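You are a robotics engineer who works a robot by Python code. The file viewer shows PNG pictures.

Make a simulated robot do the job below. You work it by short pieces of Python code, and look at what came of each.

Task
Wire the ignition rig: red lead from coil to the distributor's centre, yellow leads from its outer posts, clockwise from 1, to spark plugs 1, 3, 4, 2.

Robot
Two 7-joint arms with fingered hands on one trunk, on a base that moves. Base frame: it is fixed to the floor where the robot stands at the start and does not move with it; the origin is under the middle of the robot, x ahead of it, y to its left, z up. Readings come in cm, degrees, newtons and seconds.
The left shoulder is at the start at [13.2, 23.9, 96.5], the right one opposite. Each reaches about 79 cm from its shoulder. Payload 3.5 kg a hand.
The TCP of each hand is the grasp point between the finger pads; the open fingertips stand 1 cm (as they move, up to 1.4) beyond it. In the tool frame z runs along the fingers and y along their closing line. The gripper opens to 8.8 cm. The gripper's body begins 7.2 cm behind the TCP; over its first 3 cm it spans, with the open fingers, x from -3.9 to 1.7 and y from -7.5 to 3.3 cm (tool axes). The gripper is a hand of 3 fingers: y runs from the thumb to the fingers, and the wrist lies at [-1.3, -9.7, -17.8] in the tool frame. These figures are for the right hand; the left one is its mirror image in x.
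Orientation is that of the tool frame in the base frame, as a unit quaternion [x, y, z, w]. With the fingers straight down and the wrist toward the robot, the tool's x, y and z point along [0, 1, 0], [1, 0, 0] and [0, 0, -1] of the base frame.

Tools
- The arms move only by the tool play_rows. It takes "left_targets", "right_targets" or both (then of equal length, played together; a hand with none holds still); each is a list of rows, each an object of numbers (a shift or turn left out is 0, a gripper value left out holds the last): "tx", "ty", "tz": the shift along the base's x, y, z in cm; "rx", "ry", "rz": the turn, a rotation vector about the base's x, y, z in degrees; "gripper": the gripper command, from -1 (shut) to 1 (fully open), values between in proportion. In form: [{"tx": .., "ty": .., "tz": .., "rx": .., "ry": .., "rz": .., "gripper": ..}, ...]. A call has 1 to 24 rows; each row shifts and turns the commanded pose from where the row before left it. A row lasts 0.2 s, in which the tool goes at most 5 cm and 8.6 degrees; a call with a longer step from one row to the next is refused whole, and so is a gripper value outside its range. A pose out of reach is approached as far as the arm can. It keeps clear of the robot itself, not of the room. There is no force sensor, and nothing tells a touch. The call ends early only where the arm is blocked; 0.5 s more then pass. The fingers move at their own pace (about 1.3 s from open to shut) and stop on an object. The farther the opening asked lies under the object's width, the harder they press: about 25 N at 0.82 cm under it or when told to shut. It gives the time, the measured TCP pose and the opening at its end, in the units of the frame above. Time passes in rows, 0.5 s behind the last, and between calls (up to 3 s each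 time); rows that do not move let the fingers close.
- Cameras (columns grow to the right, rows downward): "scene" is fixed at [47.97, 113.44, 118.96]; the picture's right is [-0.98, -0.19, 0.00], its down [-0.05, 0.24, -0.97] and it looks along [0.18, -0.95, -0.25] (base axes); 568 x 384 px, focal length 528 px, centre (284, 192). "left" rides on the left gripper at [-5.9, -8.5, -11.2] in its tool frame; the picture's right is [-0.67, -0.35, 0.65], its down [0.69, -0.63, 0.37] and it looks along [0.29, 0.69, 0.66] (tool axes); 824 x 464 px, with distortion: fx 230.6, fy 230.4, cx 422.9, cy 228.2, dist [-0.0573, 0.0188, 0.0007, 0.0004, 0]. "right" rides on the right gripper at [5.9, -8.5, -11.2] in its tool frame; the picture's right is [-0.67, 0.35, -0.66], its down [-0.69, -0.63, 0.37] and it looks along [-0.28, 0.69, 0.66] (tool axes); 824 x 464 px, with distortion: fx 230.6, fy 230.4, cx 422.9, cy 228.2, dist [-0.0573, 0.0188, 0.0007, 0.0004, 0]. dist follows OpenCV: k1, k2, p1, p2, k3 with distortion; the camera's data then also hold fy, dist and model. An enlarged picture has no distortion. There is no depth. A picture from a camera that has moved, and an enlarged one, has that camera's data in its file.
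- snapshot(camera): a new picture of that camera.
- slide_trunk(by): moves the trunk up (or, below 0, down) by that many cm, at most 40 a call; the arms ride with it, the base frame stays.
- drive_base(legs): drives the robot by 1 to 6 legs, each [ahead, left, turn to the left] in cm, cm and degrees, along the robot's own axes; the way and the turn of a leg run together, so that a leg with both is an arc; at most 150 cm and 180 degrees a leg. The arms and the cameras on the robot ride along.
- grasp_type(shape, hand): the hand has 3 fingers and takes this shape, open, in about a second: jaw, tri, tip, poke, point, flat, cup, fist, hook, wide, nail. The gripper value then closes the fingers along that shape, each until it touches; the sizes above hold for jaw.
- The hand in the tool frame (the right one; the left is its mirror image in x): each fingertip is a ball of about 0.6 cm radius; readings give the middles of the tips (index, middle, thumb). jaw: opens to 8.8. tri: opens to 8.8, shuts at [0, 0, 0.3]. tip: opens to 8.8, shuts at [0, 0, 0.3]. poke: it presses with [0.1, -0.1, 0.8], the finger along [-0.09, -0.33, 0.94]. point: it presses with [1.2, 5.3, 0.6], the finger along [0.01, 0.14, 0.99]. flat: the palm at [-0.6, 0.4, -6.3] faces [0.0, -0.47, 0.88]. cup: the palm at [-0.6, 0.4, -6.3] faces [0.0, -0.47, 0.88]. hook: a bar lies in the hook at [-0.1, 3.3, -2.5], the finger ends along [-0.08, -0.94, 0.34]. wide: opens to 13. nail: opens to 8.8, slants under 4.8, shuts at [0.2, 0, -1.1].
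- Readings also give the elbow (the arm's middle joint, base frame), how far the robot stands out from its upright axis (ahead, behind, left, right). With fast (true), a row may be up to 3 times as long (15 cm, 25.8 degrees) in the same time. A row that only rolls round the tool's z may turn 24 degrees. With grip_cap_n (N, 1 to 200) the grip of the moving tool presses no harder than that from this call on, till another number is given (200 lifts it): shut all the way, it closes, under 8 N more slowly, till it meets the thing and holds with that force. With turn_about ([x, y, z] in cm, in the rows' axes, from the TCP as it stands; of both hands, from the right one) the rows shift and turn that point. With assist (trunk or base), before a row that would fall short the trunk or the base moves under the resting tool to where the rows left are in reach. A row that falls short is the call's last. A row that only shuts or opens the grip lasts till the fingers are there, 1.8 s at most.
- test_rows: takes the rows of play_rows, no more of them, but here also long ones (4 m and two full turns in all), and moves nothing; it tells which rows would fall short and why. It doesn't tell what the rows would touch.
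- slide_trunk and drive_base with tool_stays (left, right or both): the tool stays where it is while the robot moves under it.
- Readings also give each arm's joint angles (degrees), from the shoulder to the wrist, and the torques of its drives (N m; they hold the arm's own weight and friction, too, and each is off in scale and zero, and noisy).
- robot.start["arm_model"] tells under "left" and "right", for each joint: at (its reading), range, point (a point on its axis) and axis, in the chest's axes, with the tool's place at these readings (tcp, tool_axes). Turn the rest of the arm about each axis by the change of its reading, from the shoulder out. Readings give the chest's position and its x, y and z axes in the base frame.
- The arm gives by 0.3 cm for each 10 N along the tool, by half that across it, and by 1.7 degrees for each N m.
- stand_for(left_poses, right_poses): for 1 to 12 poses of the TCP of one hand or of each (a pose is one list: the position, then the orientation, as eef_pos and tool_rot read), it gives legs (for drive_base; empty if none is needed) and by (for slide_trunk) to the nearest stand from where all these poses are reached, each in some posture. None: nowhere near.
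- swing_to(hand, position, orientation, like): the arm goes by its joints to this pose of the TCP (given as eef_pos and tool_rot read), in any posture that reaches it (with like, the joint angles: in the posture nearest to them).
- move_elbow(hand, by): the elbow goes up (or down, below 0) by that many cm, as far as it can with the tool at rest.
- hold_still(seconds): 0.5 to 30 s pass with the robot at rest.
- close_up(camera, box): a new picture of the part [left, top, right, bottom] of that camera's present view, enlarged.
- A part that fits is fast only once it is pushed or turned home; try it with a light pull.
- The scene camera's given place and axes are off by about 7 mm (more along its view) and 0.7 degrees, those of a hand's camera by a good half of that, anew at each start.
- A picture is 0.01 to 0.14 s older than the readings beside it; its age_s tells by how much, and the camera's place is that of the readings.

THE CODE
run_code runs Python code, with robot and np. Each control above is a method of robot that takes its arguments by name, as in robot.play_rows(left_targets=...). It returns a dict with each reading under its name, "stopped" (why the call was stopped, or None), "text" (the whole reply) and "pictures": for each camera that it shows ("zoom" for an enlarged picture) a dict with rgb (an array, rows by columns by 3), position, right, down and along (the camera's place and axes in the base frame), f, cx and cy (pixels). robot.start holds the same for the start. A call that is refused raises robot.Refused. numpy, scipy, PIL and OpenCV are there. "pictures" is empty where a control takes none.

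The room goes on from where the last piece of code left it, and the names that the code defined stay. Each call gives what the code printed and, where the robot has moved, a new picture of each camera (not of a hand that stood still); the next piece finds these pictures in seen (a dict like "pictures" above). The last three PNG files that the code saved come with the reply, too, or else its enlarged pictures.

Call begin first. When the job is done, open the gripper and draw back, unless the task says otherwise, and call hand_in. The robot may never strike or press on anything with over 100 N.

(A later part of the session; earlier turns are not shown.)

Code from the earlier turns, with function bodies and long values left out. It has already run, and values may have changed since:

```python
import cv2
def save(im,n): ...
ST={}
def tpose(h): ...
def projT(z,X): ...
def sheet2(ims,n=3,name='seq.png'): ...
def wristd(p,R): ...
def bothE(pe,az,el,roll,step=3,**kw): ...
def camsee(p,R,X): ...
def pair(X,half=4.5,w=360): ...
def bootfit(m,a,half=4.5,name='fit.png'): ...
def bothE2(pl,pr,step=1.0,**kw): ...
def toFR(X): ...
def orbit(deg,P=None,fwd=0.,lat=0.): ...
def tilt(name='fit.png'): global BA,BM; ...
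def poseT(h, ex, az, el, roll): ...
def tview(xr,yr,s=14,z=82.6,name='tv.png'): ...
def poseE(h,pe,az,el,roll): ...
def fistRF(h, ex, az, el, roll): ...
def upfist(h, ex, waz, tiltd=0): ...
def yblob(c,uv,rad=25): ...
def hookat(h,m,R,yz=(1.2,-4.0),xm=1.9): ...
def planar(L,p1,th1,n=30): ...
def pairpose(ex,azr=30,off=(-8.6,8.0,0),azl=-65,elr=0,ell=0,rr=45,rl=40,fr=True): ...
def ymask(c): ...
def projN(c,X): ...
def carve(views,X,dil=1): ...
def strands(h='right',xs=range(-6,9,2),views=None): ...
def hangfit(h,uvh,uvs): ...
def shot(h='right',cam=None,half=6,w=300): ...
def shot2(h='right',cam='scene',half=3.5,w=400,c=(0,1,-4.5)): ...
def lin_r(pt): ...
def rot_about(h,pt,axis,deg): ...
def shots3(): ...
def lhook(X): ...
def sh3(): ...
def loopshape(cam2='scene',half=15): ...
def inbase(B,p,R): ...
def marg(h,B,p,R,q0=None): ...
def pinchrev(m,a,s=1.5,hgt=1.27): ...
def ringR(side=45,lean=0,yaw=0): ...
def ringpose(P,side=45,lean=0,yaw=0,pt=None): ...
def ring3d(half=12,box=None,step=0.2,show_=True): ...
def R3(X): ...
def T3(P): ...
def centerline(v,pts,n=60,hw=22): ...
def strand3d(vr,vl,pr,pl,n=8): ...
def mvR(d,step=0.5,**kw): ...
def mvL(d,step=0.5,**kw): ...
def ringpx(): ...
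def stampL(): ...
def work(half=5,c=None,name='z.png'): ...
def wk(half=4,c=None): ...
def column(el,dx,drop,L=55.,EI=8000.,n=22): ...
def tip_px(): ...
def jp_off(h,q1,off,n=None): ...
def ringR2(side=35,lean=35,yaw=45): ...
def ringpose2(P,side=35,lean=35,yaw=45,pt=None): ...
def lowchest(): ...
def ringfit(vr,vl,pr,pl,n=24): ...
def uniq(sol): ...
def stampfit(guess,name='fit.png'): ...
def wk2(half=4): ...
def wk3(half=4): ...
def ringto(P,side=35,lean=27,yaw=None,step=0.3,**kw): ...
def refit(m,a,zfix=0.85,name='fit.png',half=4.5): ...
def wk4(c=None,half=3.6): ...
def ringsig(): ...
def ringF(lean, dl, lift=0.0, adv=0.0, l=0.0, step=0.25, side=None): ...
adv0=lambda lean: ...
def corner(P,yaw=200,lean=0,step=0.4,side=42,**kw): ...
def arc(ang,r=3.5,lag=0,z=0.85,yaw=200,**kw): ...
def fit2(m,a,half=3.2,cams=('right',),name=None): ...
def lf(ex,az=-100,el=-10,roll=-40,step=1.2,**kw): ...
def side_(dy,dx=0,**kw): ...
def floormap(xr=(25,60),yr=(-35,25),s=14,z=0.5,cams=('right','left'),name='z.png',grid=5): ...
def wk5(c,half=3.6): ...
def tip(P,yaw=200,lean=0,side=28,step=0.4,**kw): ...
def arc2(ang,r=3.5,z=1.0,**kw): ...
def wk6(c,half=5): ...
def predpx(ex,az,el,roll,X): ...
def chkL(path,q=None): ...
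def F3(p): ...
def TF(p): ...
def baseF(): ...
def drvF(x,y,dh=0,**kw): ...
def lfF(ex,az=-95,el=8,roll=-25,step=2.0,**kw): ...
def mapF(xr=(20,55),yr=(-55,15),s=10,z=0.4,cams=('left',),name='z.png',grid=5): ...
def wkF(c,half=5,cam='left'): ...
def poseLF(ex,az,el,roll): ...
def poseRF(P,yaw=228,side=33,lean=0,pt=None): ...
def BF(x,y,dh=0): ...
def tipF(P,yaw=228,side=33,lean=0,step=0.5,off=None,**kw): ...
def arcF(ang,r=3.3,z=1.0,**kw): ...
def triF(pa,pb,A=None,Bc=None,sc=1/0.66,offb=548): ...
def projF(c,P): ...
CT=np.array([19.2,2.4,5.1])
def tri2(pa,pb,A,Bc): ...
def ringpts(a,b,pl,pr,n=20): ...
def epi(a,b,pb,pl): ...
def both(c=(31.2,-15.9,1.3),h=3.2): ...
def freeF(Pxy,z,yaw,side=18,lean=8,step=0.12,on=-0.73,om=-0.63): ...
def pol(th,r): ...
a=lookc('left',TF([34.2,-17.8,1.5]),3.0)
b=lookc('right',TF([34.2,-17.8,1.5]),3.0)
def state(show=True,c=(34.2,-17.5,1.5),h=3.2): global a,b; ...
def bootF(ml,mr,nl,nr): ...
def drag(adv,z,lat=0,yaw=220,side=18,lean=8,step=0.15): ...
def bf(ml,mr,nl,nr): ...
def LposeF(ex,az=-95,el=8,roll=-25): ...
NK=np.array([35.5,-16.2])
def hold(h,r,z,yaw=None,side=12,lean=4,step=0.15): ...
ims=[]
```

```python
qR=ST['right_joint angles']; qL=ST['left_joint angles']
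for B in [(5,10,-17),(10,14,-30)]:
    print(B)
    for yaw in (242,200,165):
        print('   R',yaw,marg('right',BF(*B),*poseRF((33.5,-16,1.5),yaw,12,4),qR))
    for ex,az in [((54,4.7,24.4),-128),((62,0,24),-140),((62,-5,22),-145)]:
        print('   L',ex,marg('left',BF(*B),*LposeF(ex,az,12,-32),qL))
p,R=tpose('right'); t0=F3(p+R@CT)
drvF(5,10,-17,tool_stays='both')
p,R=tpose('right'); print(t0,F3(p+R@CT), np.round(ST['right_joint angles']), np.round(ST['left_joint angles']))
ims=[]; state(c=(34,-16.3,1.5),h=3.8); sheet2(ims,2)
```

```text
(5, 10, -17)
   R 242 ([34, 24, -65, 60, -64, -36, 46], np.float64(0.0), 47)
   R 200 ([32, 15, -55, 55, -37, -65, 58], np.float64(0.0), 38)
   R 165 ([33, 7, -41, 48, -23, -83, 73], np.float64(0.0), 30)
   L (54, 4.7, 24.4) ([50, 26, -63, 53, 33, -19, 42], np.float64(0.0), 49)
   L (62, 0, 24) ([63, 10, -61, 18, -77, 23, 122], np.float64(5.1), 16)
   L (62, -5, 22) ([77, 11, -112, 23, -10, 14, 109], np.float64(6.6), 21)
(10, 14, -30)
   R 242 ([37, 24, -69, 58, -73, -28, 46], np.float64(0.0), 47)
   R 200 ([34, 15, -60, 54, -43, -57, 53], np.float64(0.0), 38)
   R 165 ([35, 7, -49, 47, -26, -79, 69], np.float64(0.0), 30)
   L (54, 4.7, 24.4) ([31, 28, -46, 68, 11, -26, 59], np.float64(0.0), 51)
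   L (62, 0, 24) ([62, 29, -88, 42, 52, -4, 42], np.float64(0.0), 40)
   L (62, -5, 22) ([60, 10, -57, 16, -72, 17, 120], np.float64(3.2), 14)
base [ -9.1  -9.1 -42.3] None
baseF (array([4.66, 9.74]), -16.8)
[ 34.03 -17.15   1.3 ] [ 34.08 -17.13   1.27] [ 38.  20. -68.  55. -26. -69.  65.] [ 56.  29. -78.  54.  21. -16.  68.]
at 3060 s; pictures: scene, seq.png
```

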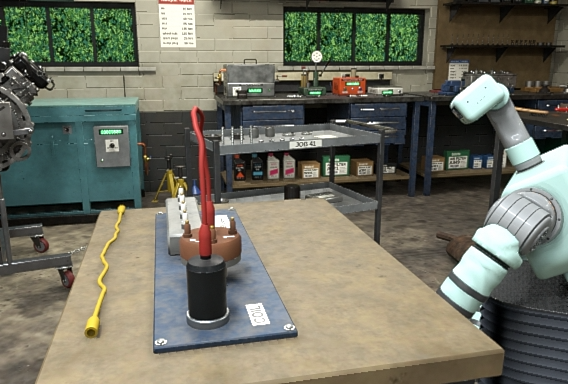

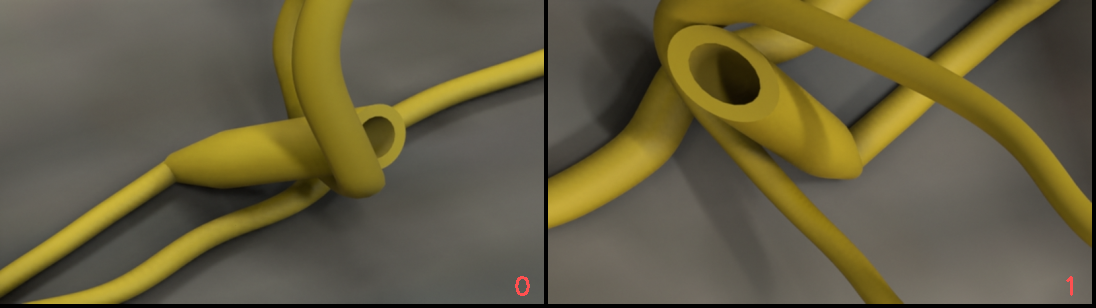

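```python
drvF(11,13,-33,tool_stays='both')
p,R=tpose('right'); print(t0,F3(p+R@CT), np.round(ST['right_joint angles']), np.round(ST['left_joint angles']))
lfF((59,-2,23),az=-142,el=12,roll=-32,step=0.8)
p,R=tpose('left'); print('L tcp table',p)
ims=[]; state(c=(34,-16.3,1.5),h=3.8); sheet2(ims,2)
mapF(xr=(26,46),yr=(-26,-4),s=30,z=0.3,cams=('left',),name='z.png',grid=1)
```

```text
base [ -1.9  -8.3 -58.1] None
baseF (array([10.75, 13.5 ]), -32.6)
[ 34.03 -17.15   1.3 ] [ 34.1  -16.9    1.39] [ 42.  17. -75.  53. -32. -63.  60.] [ 30.  34. -52.  73.   0. -27.  78.]
L [59.08 -2.02 23.08] [ 54.  30. -78.  50.  20. -10.  67.] None
L tcp table [ 36.04 -41.66  18.16]
at 3066 s; pictures: scene, left, seq.png, z.png
```

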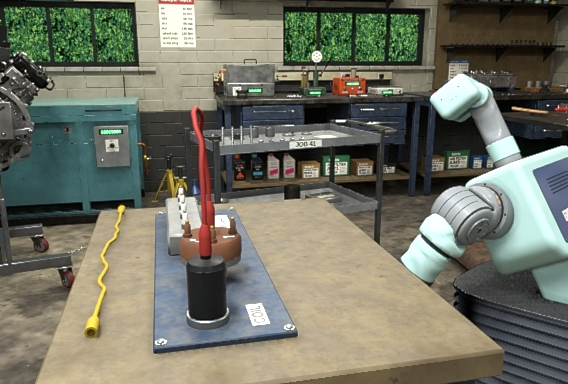

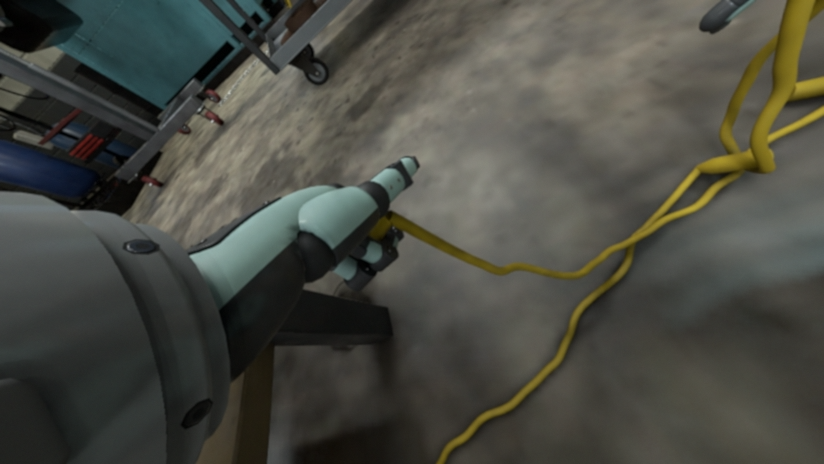

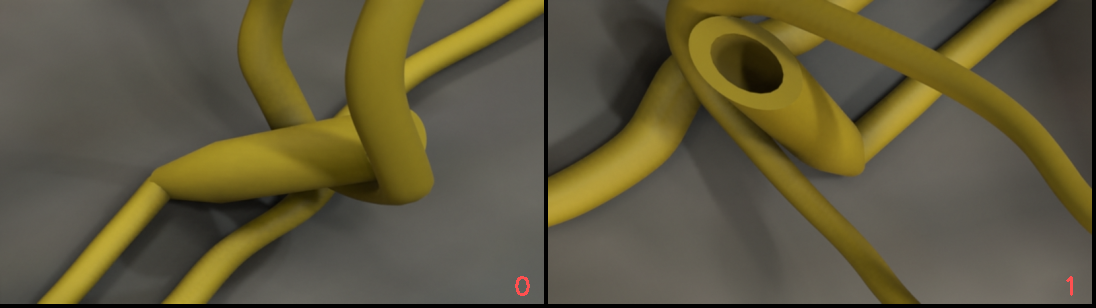

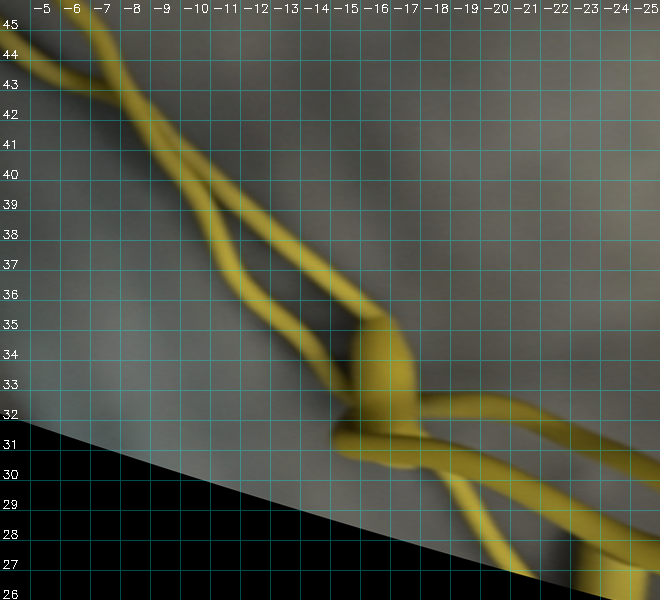

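```python
def holdP(x,y,z,yaw=200,side=12,lean=4,step=0.15):
    on=1.08-0.129*(lean+6); om=-1.04+0.068*(side-12); freeF([x,y],z,yaw,side,lean,step,on,om)
holdP(34.8,-16.5,1.35,yaw=192)
lfF((60,-7,25.5),az=-150,el=12,roll=-32,step=0.6)
ims=[]; state(c=(34,-16.0,1.5),h=3.8); sheet2(ims,2)
mapF(xr=(26,46),yr=(-26,-4),s=30,z=0.3,cams=('left',),name='z.png',grid=1)
```

```text
[ 34.87 -16.49] 1.26 [ 41.  14. -70.  50. -29. -66.  61.] None
L [59.95 -6.97 25.37] [ 68.  27. -97.  46.  32.  -5.  67.] None
at 3071 s; pictures: scene, right, left, seq.png, z.png
```

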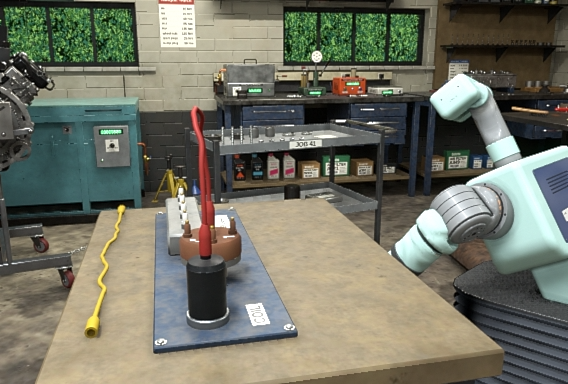

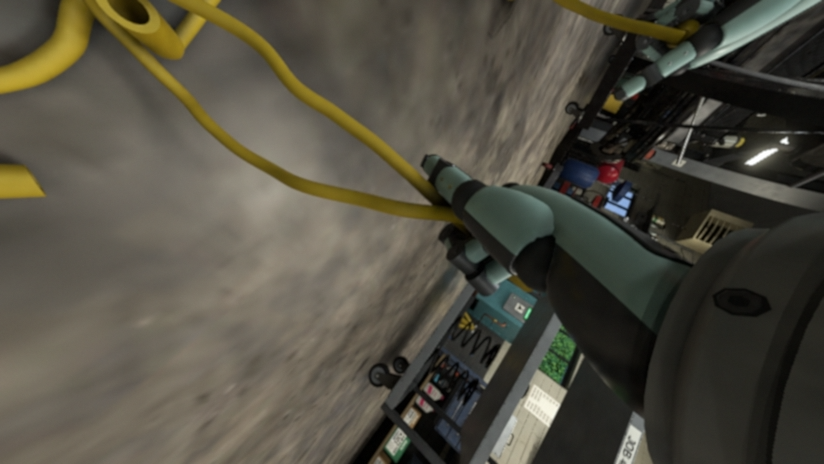

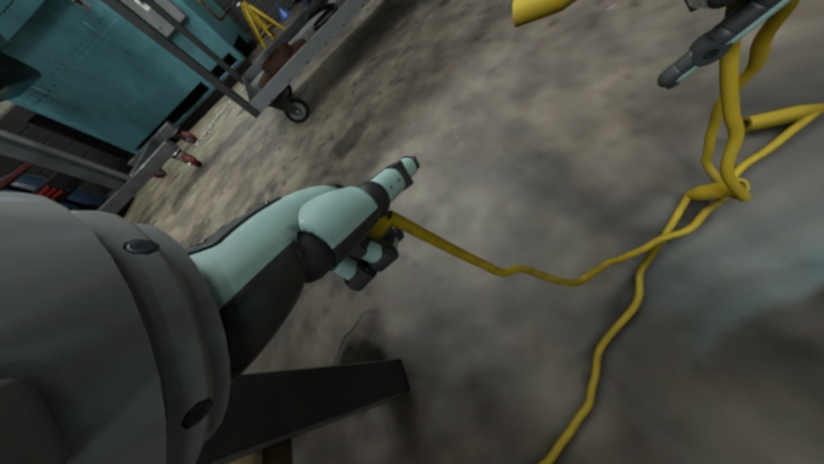

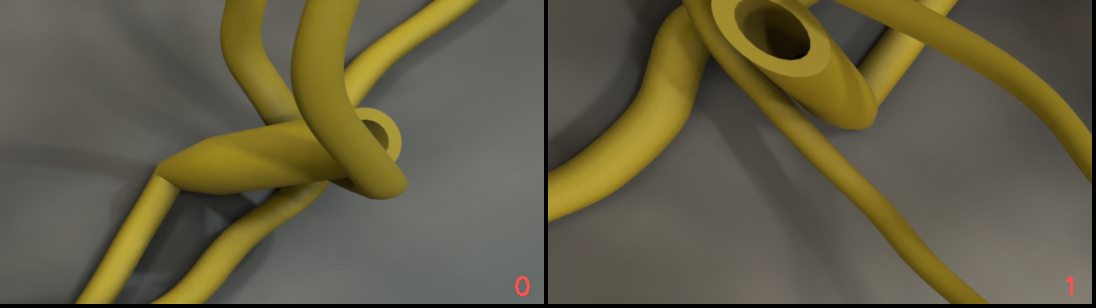

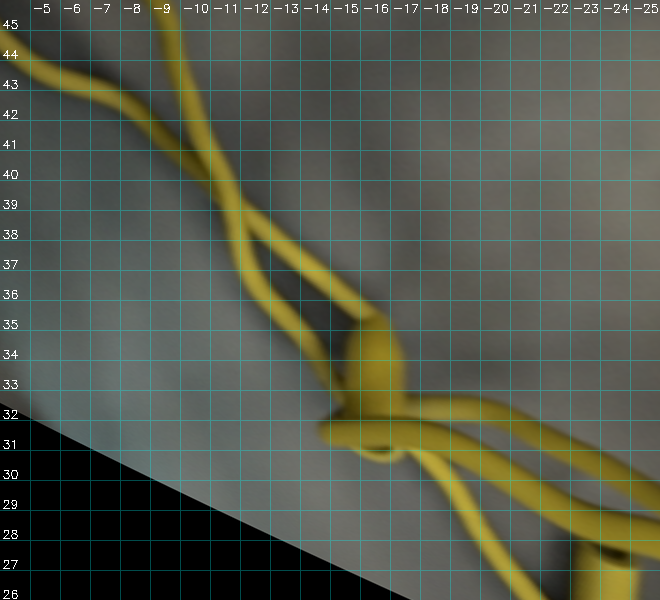

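```python
holdP(34.8,-16.5,1.7,yaw=182)
lfF((62.5,-9,27),az=-155,el=12,roll=-32,step=0.4)
ims=[]; state(c=(34,-15.6,1.5),h=3.8); sheet2(ims,2)
mapF(xr=(26,46),yr=(-26,-4),s=30,z=0.3,cams=('left',),name='z.png',grid=1)
```

```text
[ 34.77 -16.58] 1.87 [ 39.  13. -64.  51. -26. -71.  62.] None
L [62.72 -9.03 26.95] [  79.   22. -122.   39.   39.    8.   74.] None
at 3076 s; pictures: scene, right, left, seq.png, z.png
```

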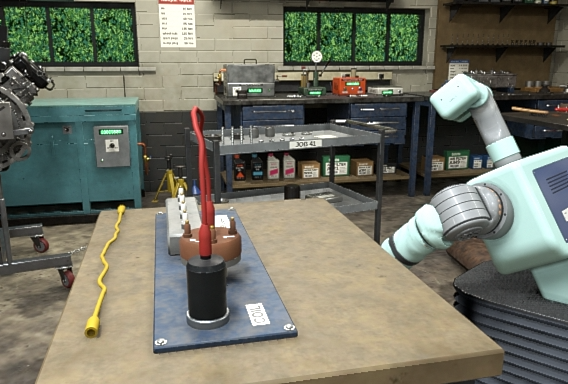

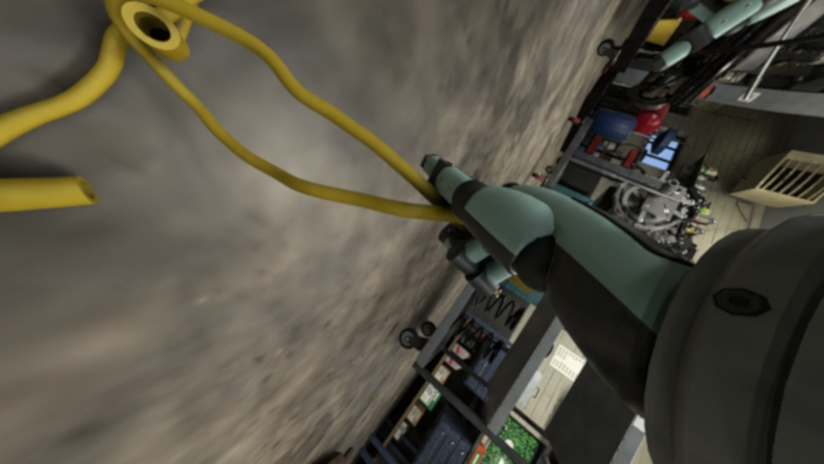

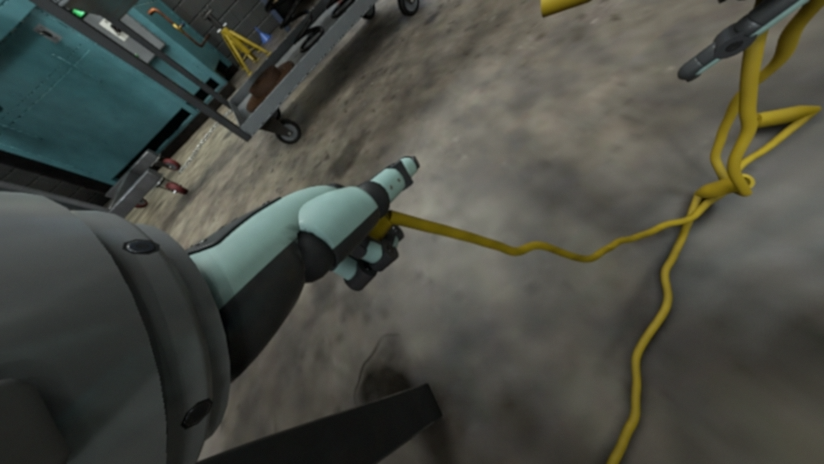

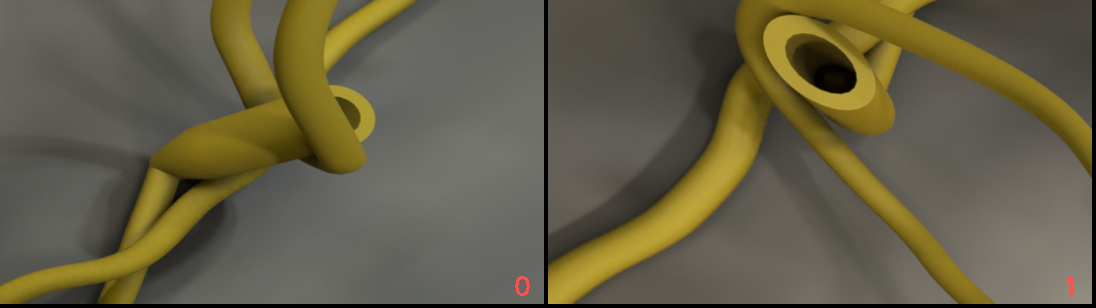

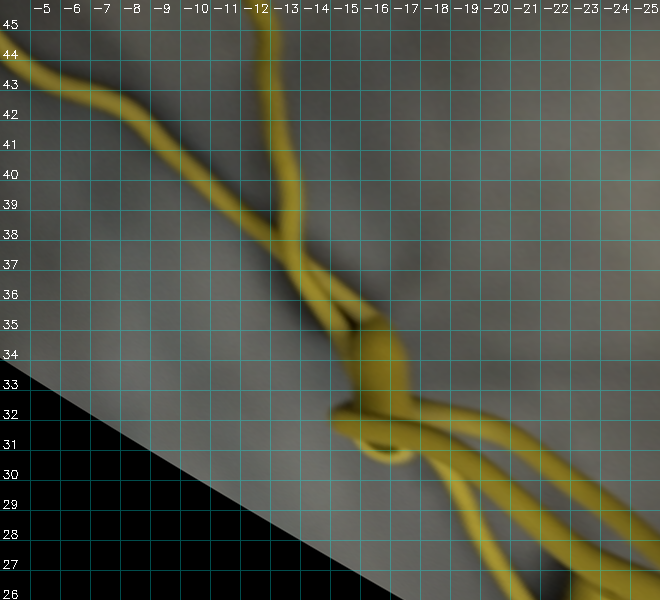

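```python
bf((342,113),(820,62),(153,160),(882,122))
lfF((61,-5,25.5),az=-148,el=12,roll=-32,step=0.4)
ims=[]; state(c=(34.3,-15.8,1.3),h=3.8); sheet2(ims,2)
mapF(xr=(26,46),yr=(-26,-4),s=30,z=0.3,cams=('left',),name='z.png',grid=1)
```

```text
mouth (array([ 34.29, -15.21,   4.43]), array([0.16, 0.16])) neck (array([ 35.64, -16.85,   0.59]), array([0.24, 0.24])) len 4.39 tilt 61.0 head 129
L [60.71 -4.95 25.66] [ 65.  31. -91.  51.  30.  -8.  65.] None
at 3079 s; pictures: scene, left, seq.png, z.png
```

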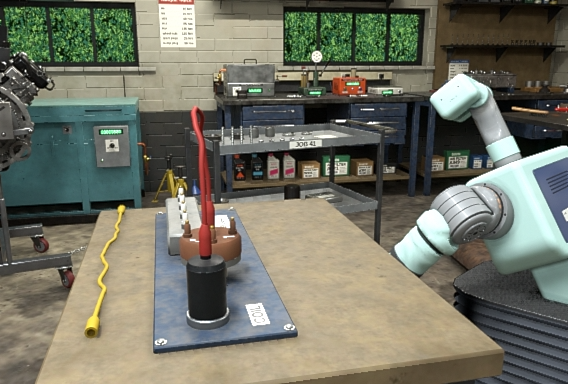

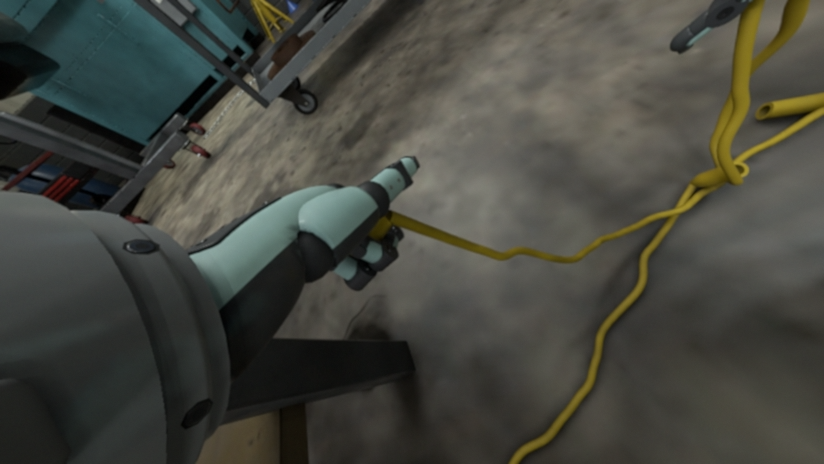

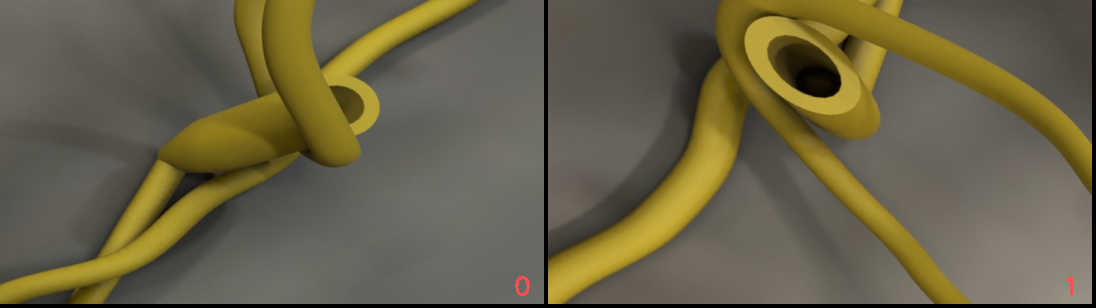

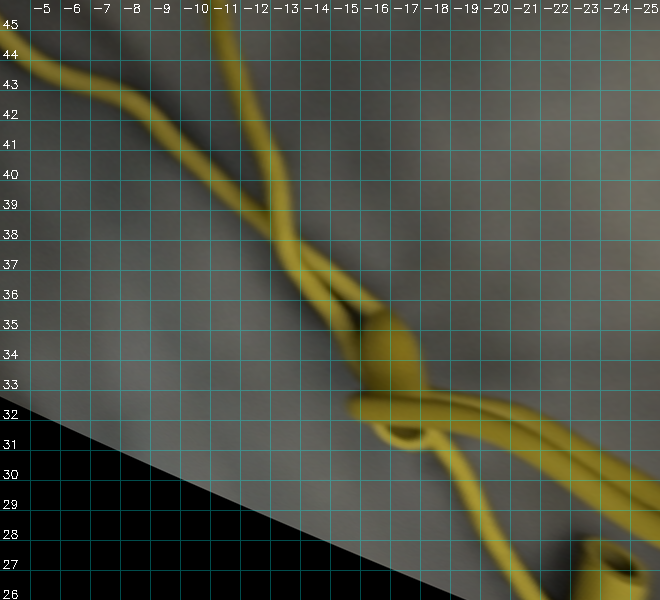

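```python
m_,n_=bf((349,104),(806,65),(160,158),(868,128))
def ov(hd,nk,zs=(0.3,0.9),rs=np.arange(0,3.1,0.5)):
    out=[]
    for v in (a,b):
        im=v['rgb'].copy()
        for z,col in zip(zs,[(255,0,0),(0,128,255),(0,255,0)]):
            for r in rs:
                P=np.array([nk[0]+r*np.cos(np.radians(hd)),nk[1]+r*np.sin(np.radians(hd)),z]); u=np.ravel(projT(v,TF(P)))[:2]
                cv2.circle(im,(int(u[0]),int(u[1])),3,col,-1)
        out.append(im)
    save(np.hstack(out),'a.png')
ov(132,n_)
```

```text
mouth (array([ 34.37, -15.31,   4.33]), array([0.09, 0.09])) neck (array([ 35.72, -17.02,   0.15]), array([0.19, 0.19])) len 4.71 tilt 62.5 head 128
at 3079 s; pictures: a.png
```

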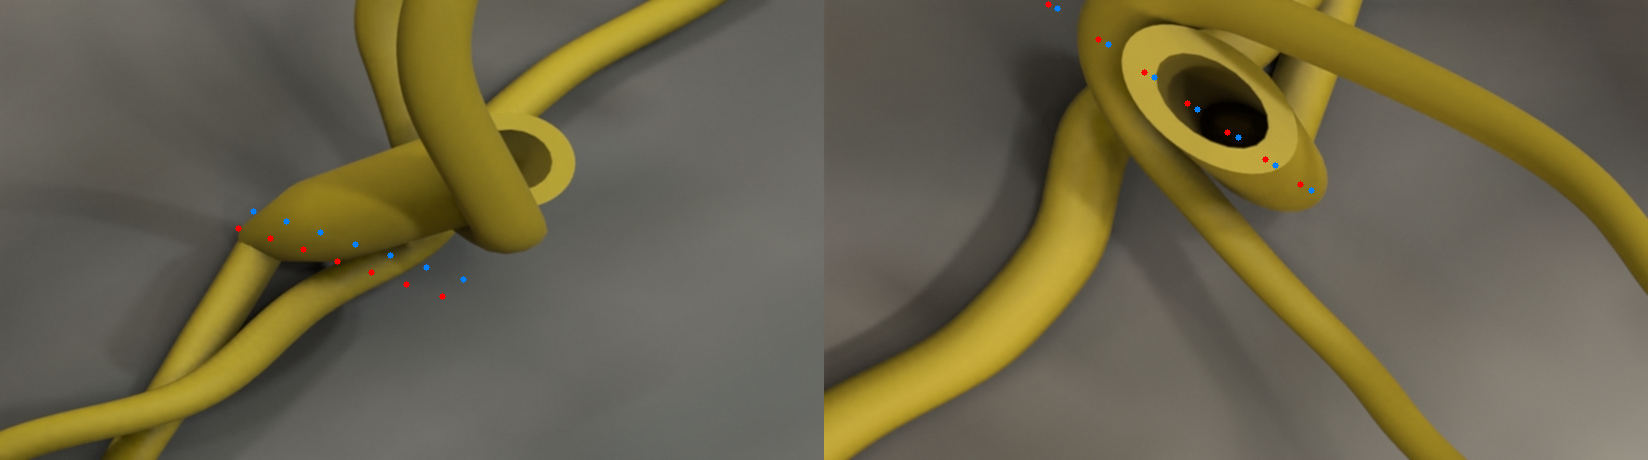

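```python
lfF((59,-1.5,25),az=-142,el=12,roll=-32,step=0.5)
lfF((56.5,2,25),az=-136,el=12,roll=-32,step=0.5)
ims=[]; state(c=(34.3,-15.8,1.3),h=3.8)
mapF(xr=(26,46),yr=(-26,-4),s=30,z=0.3,cams=('left',),name='z.png',grid=1)
ov(132,(35.55,-16.8))
```

```text
L [59.01 -1.55 24.8 ] [ 53.  35. -75.  59.  21. -15.  67.] None
L [56.61  2.12 25.1 ] [ 41.  37. -64.  69.   8. -22.  75.] None
at 3083 s; pictures: scene, left, z.png, a.png
```

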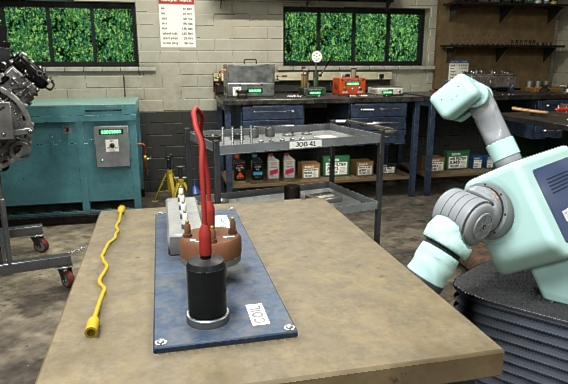

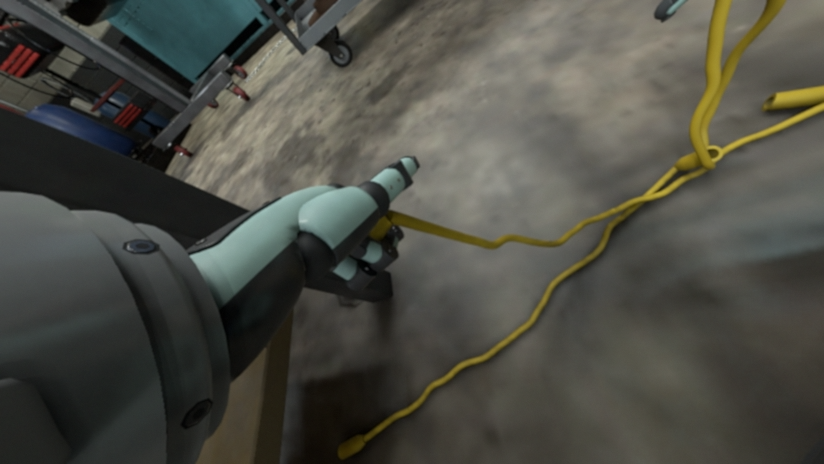

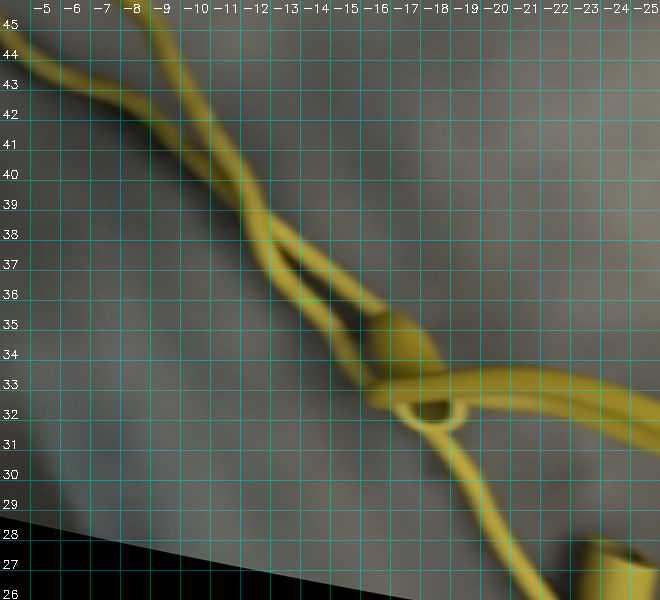

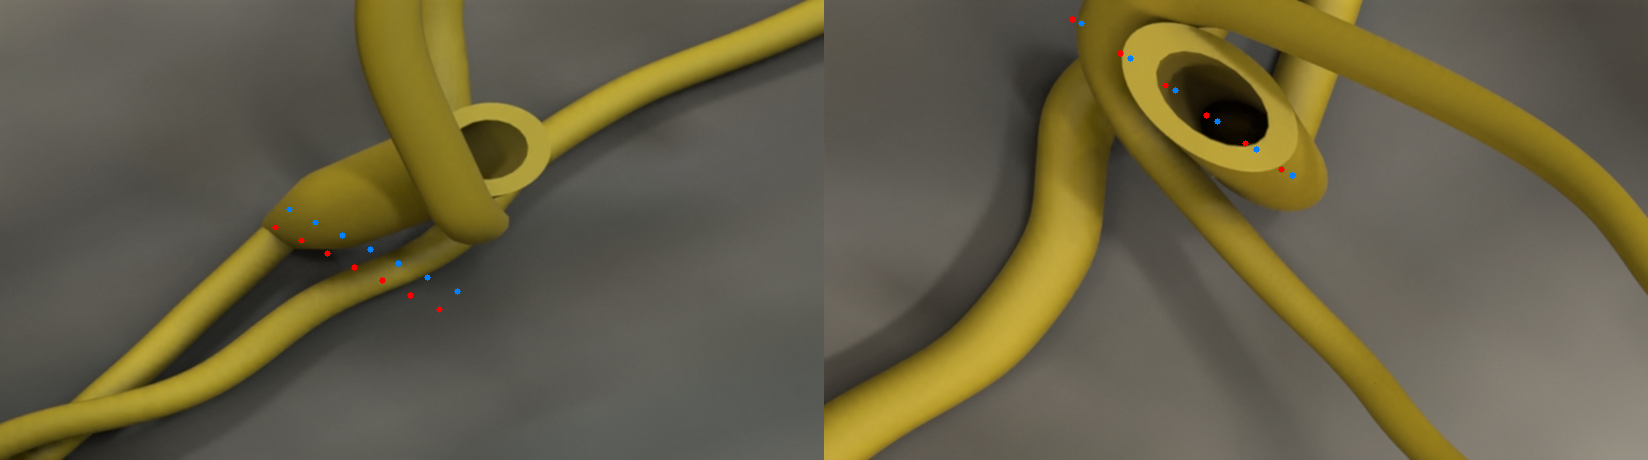

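```python
lfF((61,-3.5,26),az=-146,el=12,roll=-32,step=0.5)
lfF((64,-3.5,27.5),az=-148,el=12,roll=-32,step=0.3)
p,R=tpose('left'); print('L tcp table',p)
ims=[]; state(c=(34.3,-15.8,1.3),h=3.8)
mapF(xr=(26,46),yr=(-26,-4),s=30,z=0.3,cams=('left',),name='z.png',grid=1)
ov(132,(35.55,-16.8))
```

```text
L [61.02 -3.49 25.93] [ 62.  35. -86.  56.  27. -11.  67.] None
L [63.87 -3.58 27.59] [ 69.  37. -97.  55.  33.  -5.  66.] None
L tcp table [ 39.84 -45.32  22.66]
at 3090 s; pictures: scene, left, z.png, a.png
```

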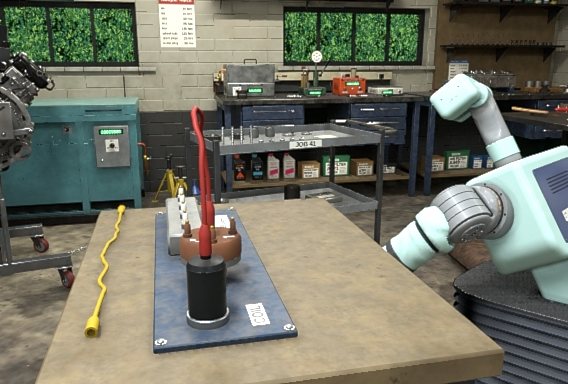

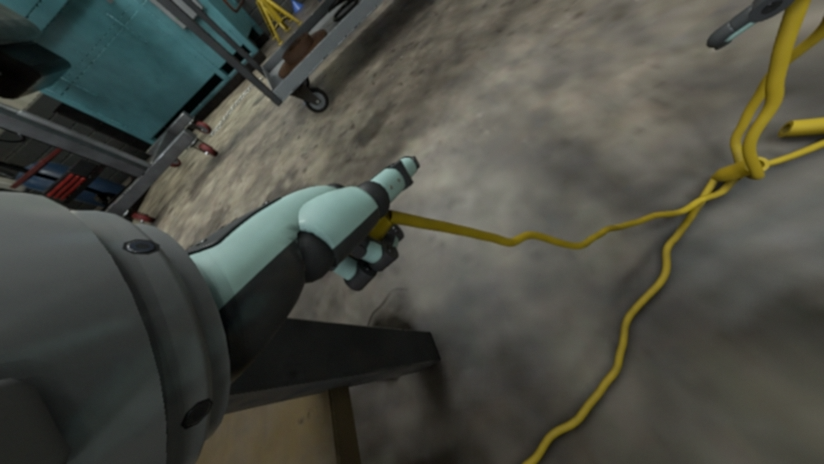

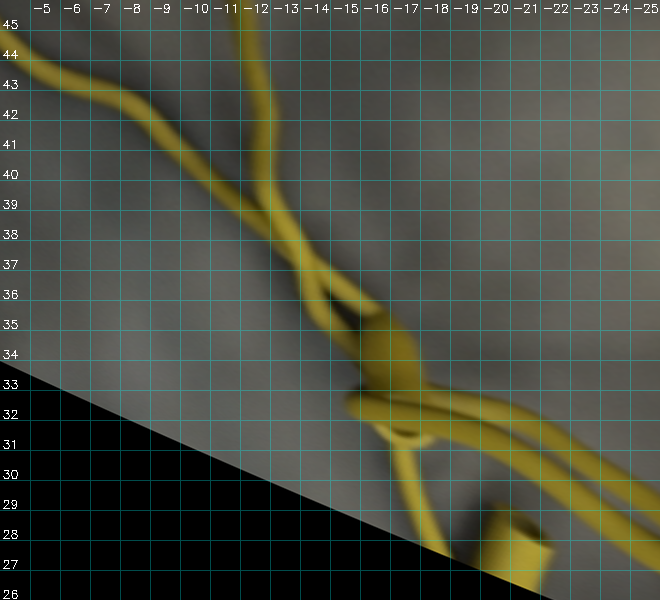

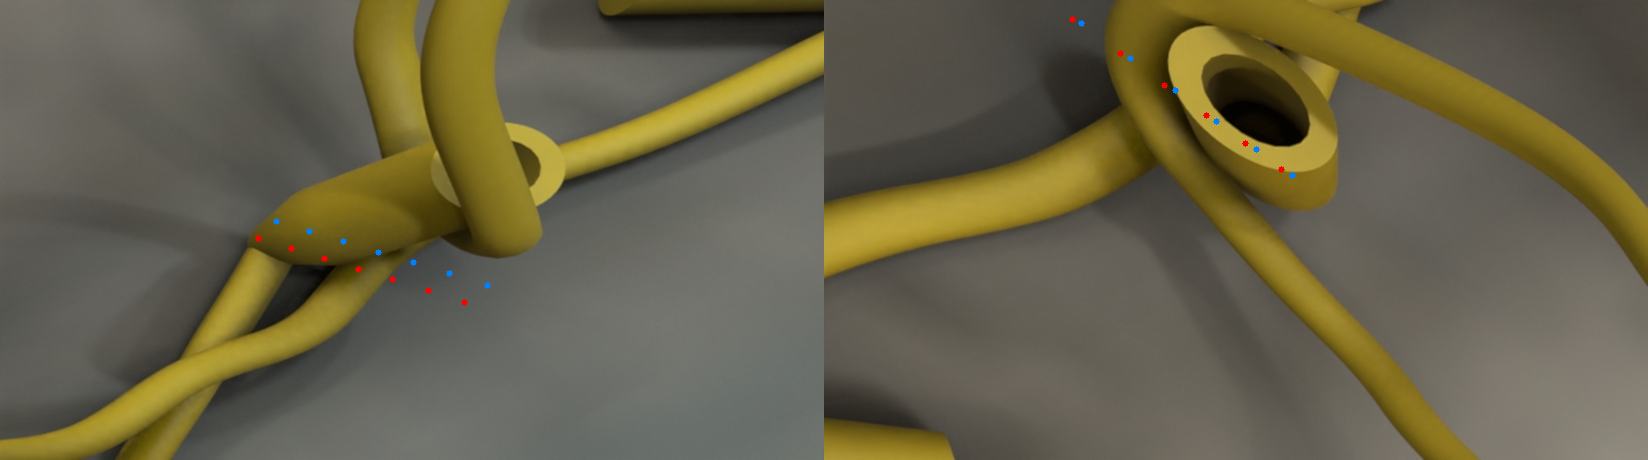

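```python
holdP(34.6,-16.35,1.7,yaw=182)
lfF((63.3,-5,25),az=-150,el=12,roll=-32,step=0.3)
ims=[]; state(c=(34.3,-15.8,1.3),h=3.8)
mapF(xr=(26,46),yr=(-26,-4),s=30,z=0.3,cams=('left','right'),name='z.png',grid=1)
ov(132,(35.55,-16.8))
```

```text
[ 34.71 -16.22] 1.57 [ 39.  12. -64.  50. -27. -72.  64.] None
L [63.45 -5.06 24.84] [  72.   26. -112.   38.   36.    6.   70.] None
at 3093 s; pictures: scene, right, left, z.png, a.png
```

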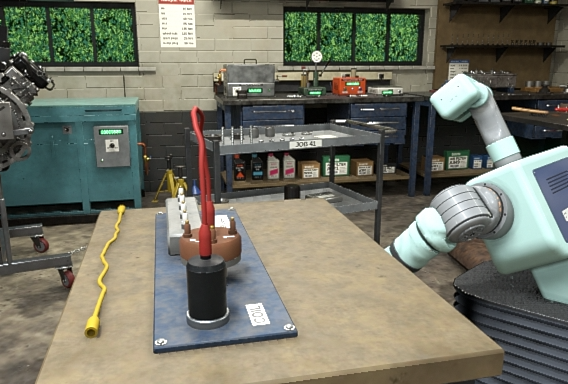

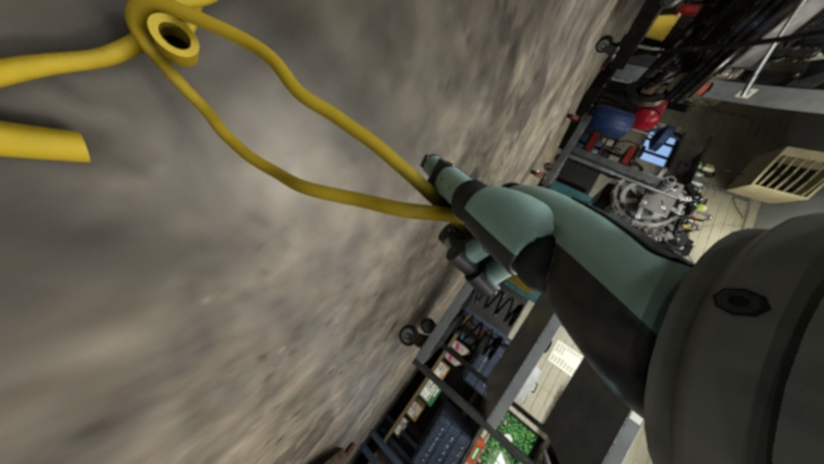

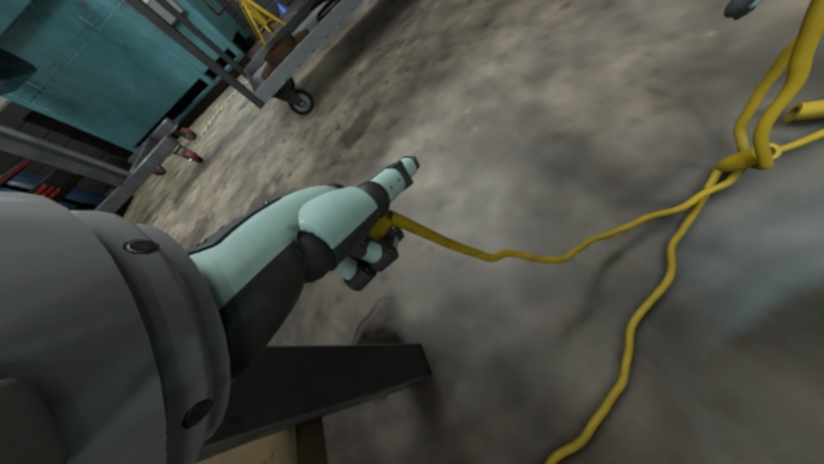

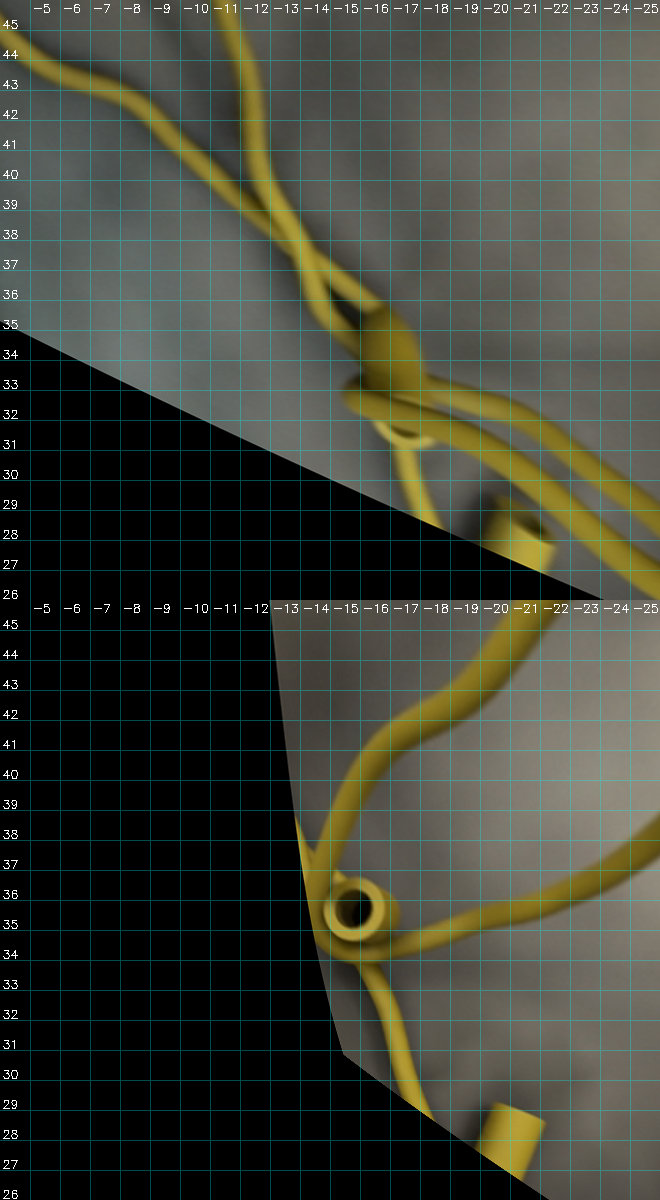

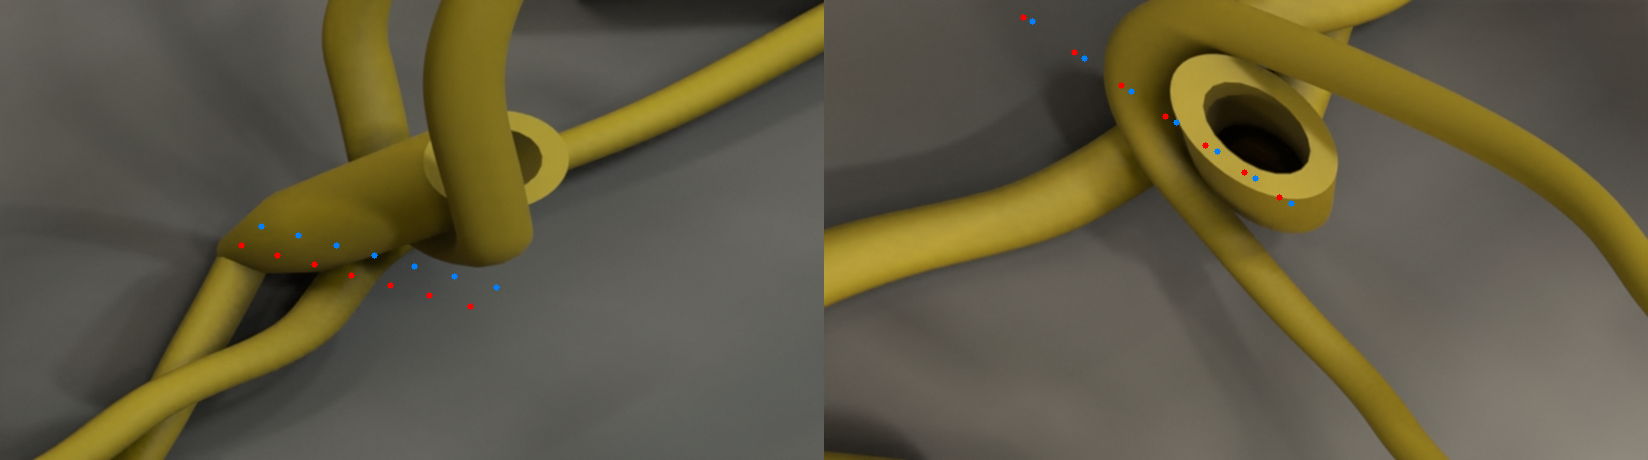

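```python
holdP(34.7,-16.45,1.75,yaw=182)
lfF((61.5,-0.5,25.5),az=-144,el=12,roll=-32,step=0.6)
lfF((57.5,4.5,26),az=-134,el=12,roll=-32,step=0.6)
ims=[]; state(c=(34.3,-15.8,1.3),h=3.8)
lfF((51,9.5,26.5),az=-120,el=12,roll=-32,step=0.6)
state(c=(34.0,-15.5,1.3),h=3.8); sheet2(ims,2)
mapF(xr=(22,46),yr=(-26,-4),s=30,z=0.3,cams=('left',),name='z.png',grid=1)
```

```text
[ 34.7  -16.49] 1.77 [ 39.  12. -64.  50. -27. -72.  63.] None
L [61.28 -0.29 25.54] [ 57.  38. -82.  58.  28. -10.  62.] None
L [57.55  4.45 26.  ] [ 36.  39. -57.  73.  12. -23.  69.] None
L [51.17  9.36 26.4 ] [ 14.  32. -39.  84.  -7. -31.  79.] None
at 3102 s; pictures: scene, left, seq.png, z.png
```

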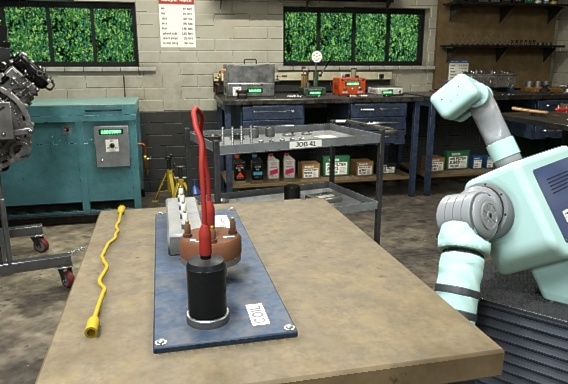

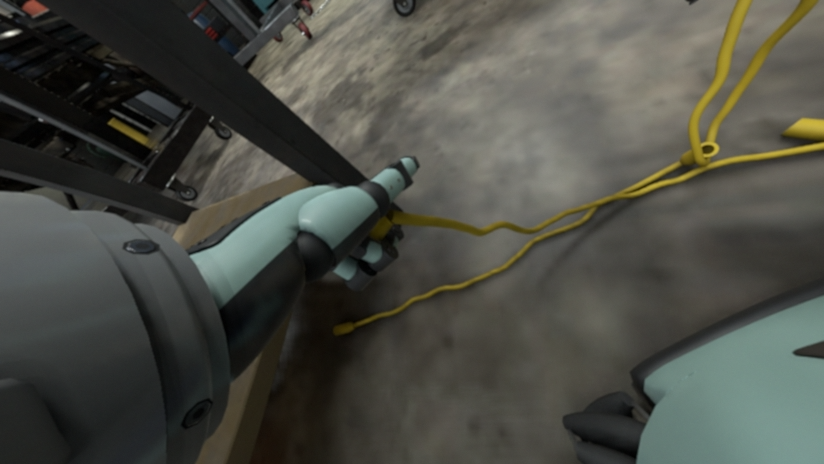

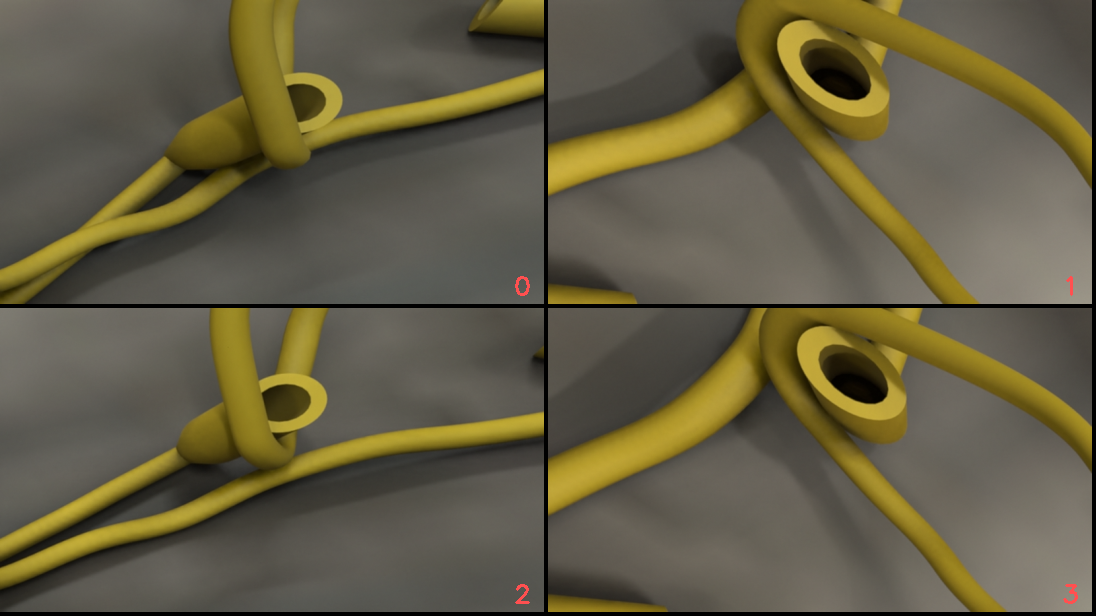

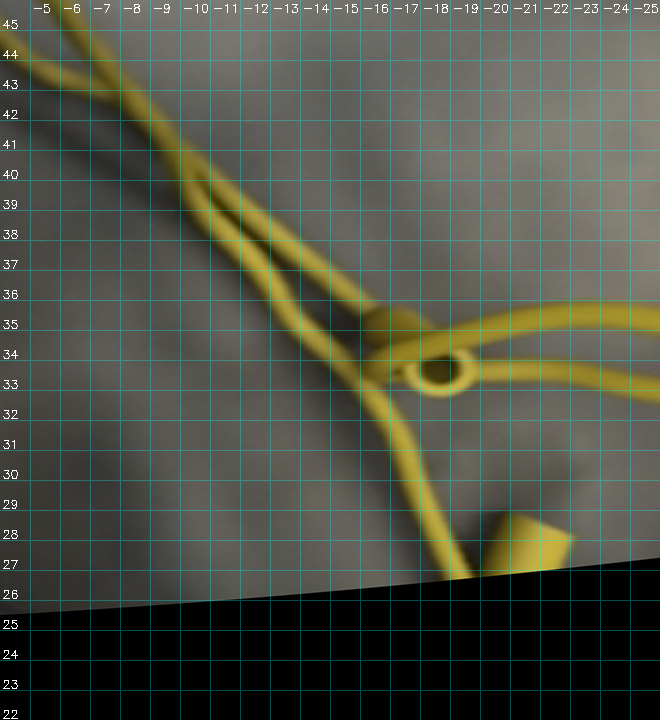

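```python
m_,n_=bf((286,402-308),(853,373-308),(183,455-308),(880,425-308))
lfF((45,11.5,29),az=-110,el=12,roll=-32,step=0.6)
ims=[]; state(c=(34.0,-15.5,1.3),h=3.8); sheet2(ims,2)
mapF(xr=(20,46),yr=(-26,-4),s=28,z=0.3,cams=('left',),name='z.png',grid=1)
```

```text
mouth (array([ 34.8 , -15.1 ,   4.42]), array([0.12, 0.12])) neck (array([ 35.65, -16.73,  -0.07]), array([0.24, 0.24])) len 4.85 tilt 67.7 head 118
L [45.07 11.64 29.06] [ -1.  25. -33.  95. -17. -37.  86.] None
at 3105 s; pictures: scene, left, seq.png, z.png
```

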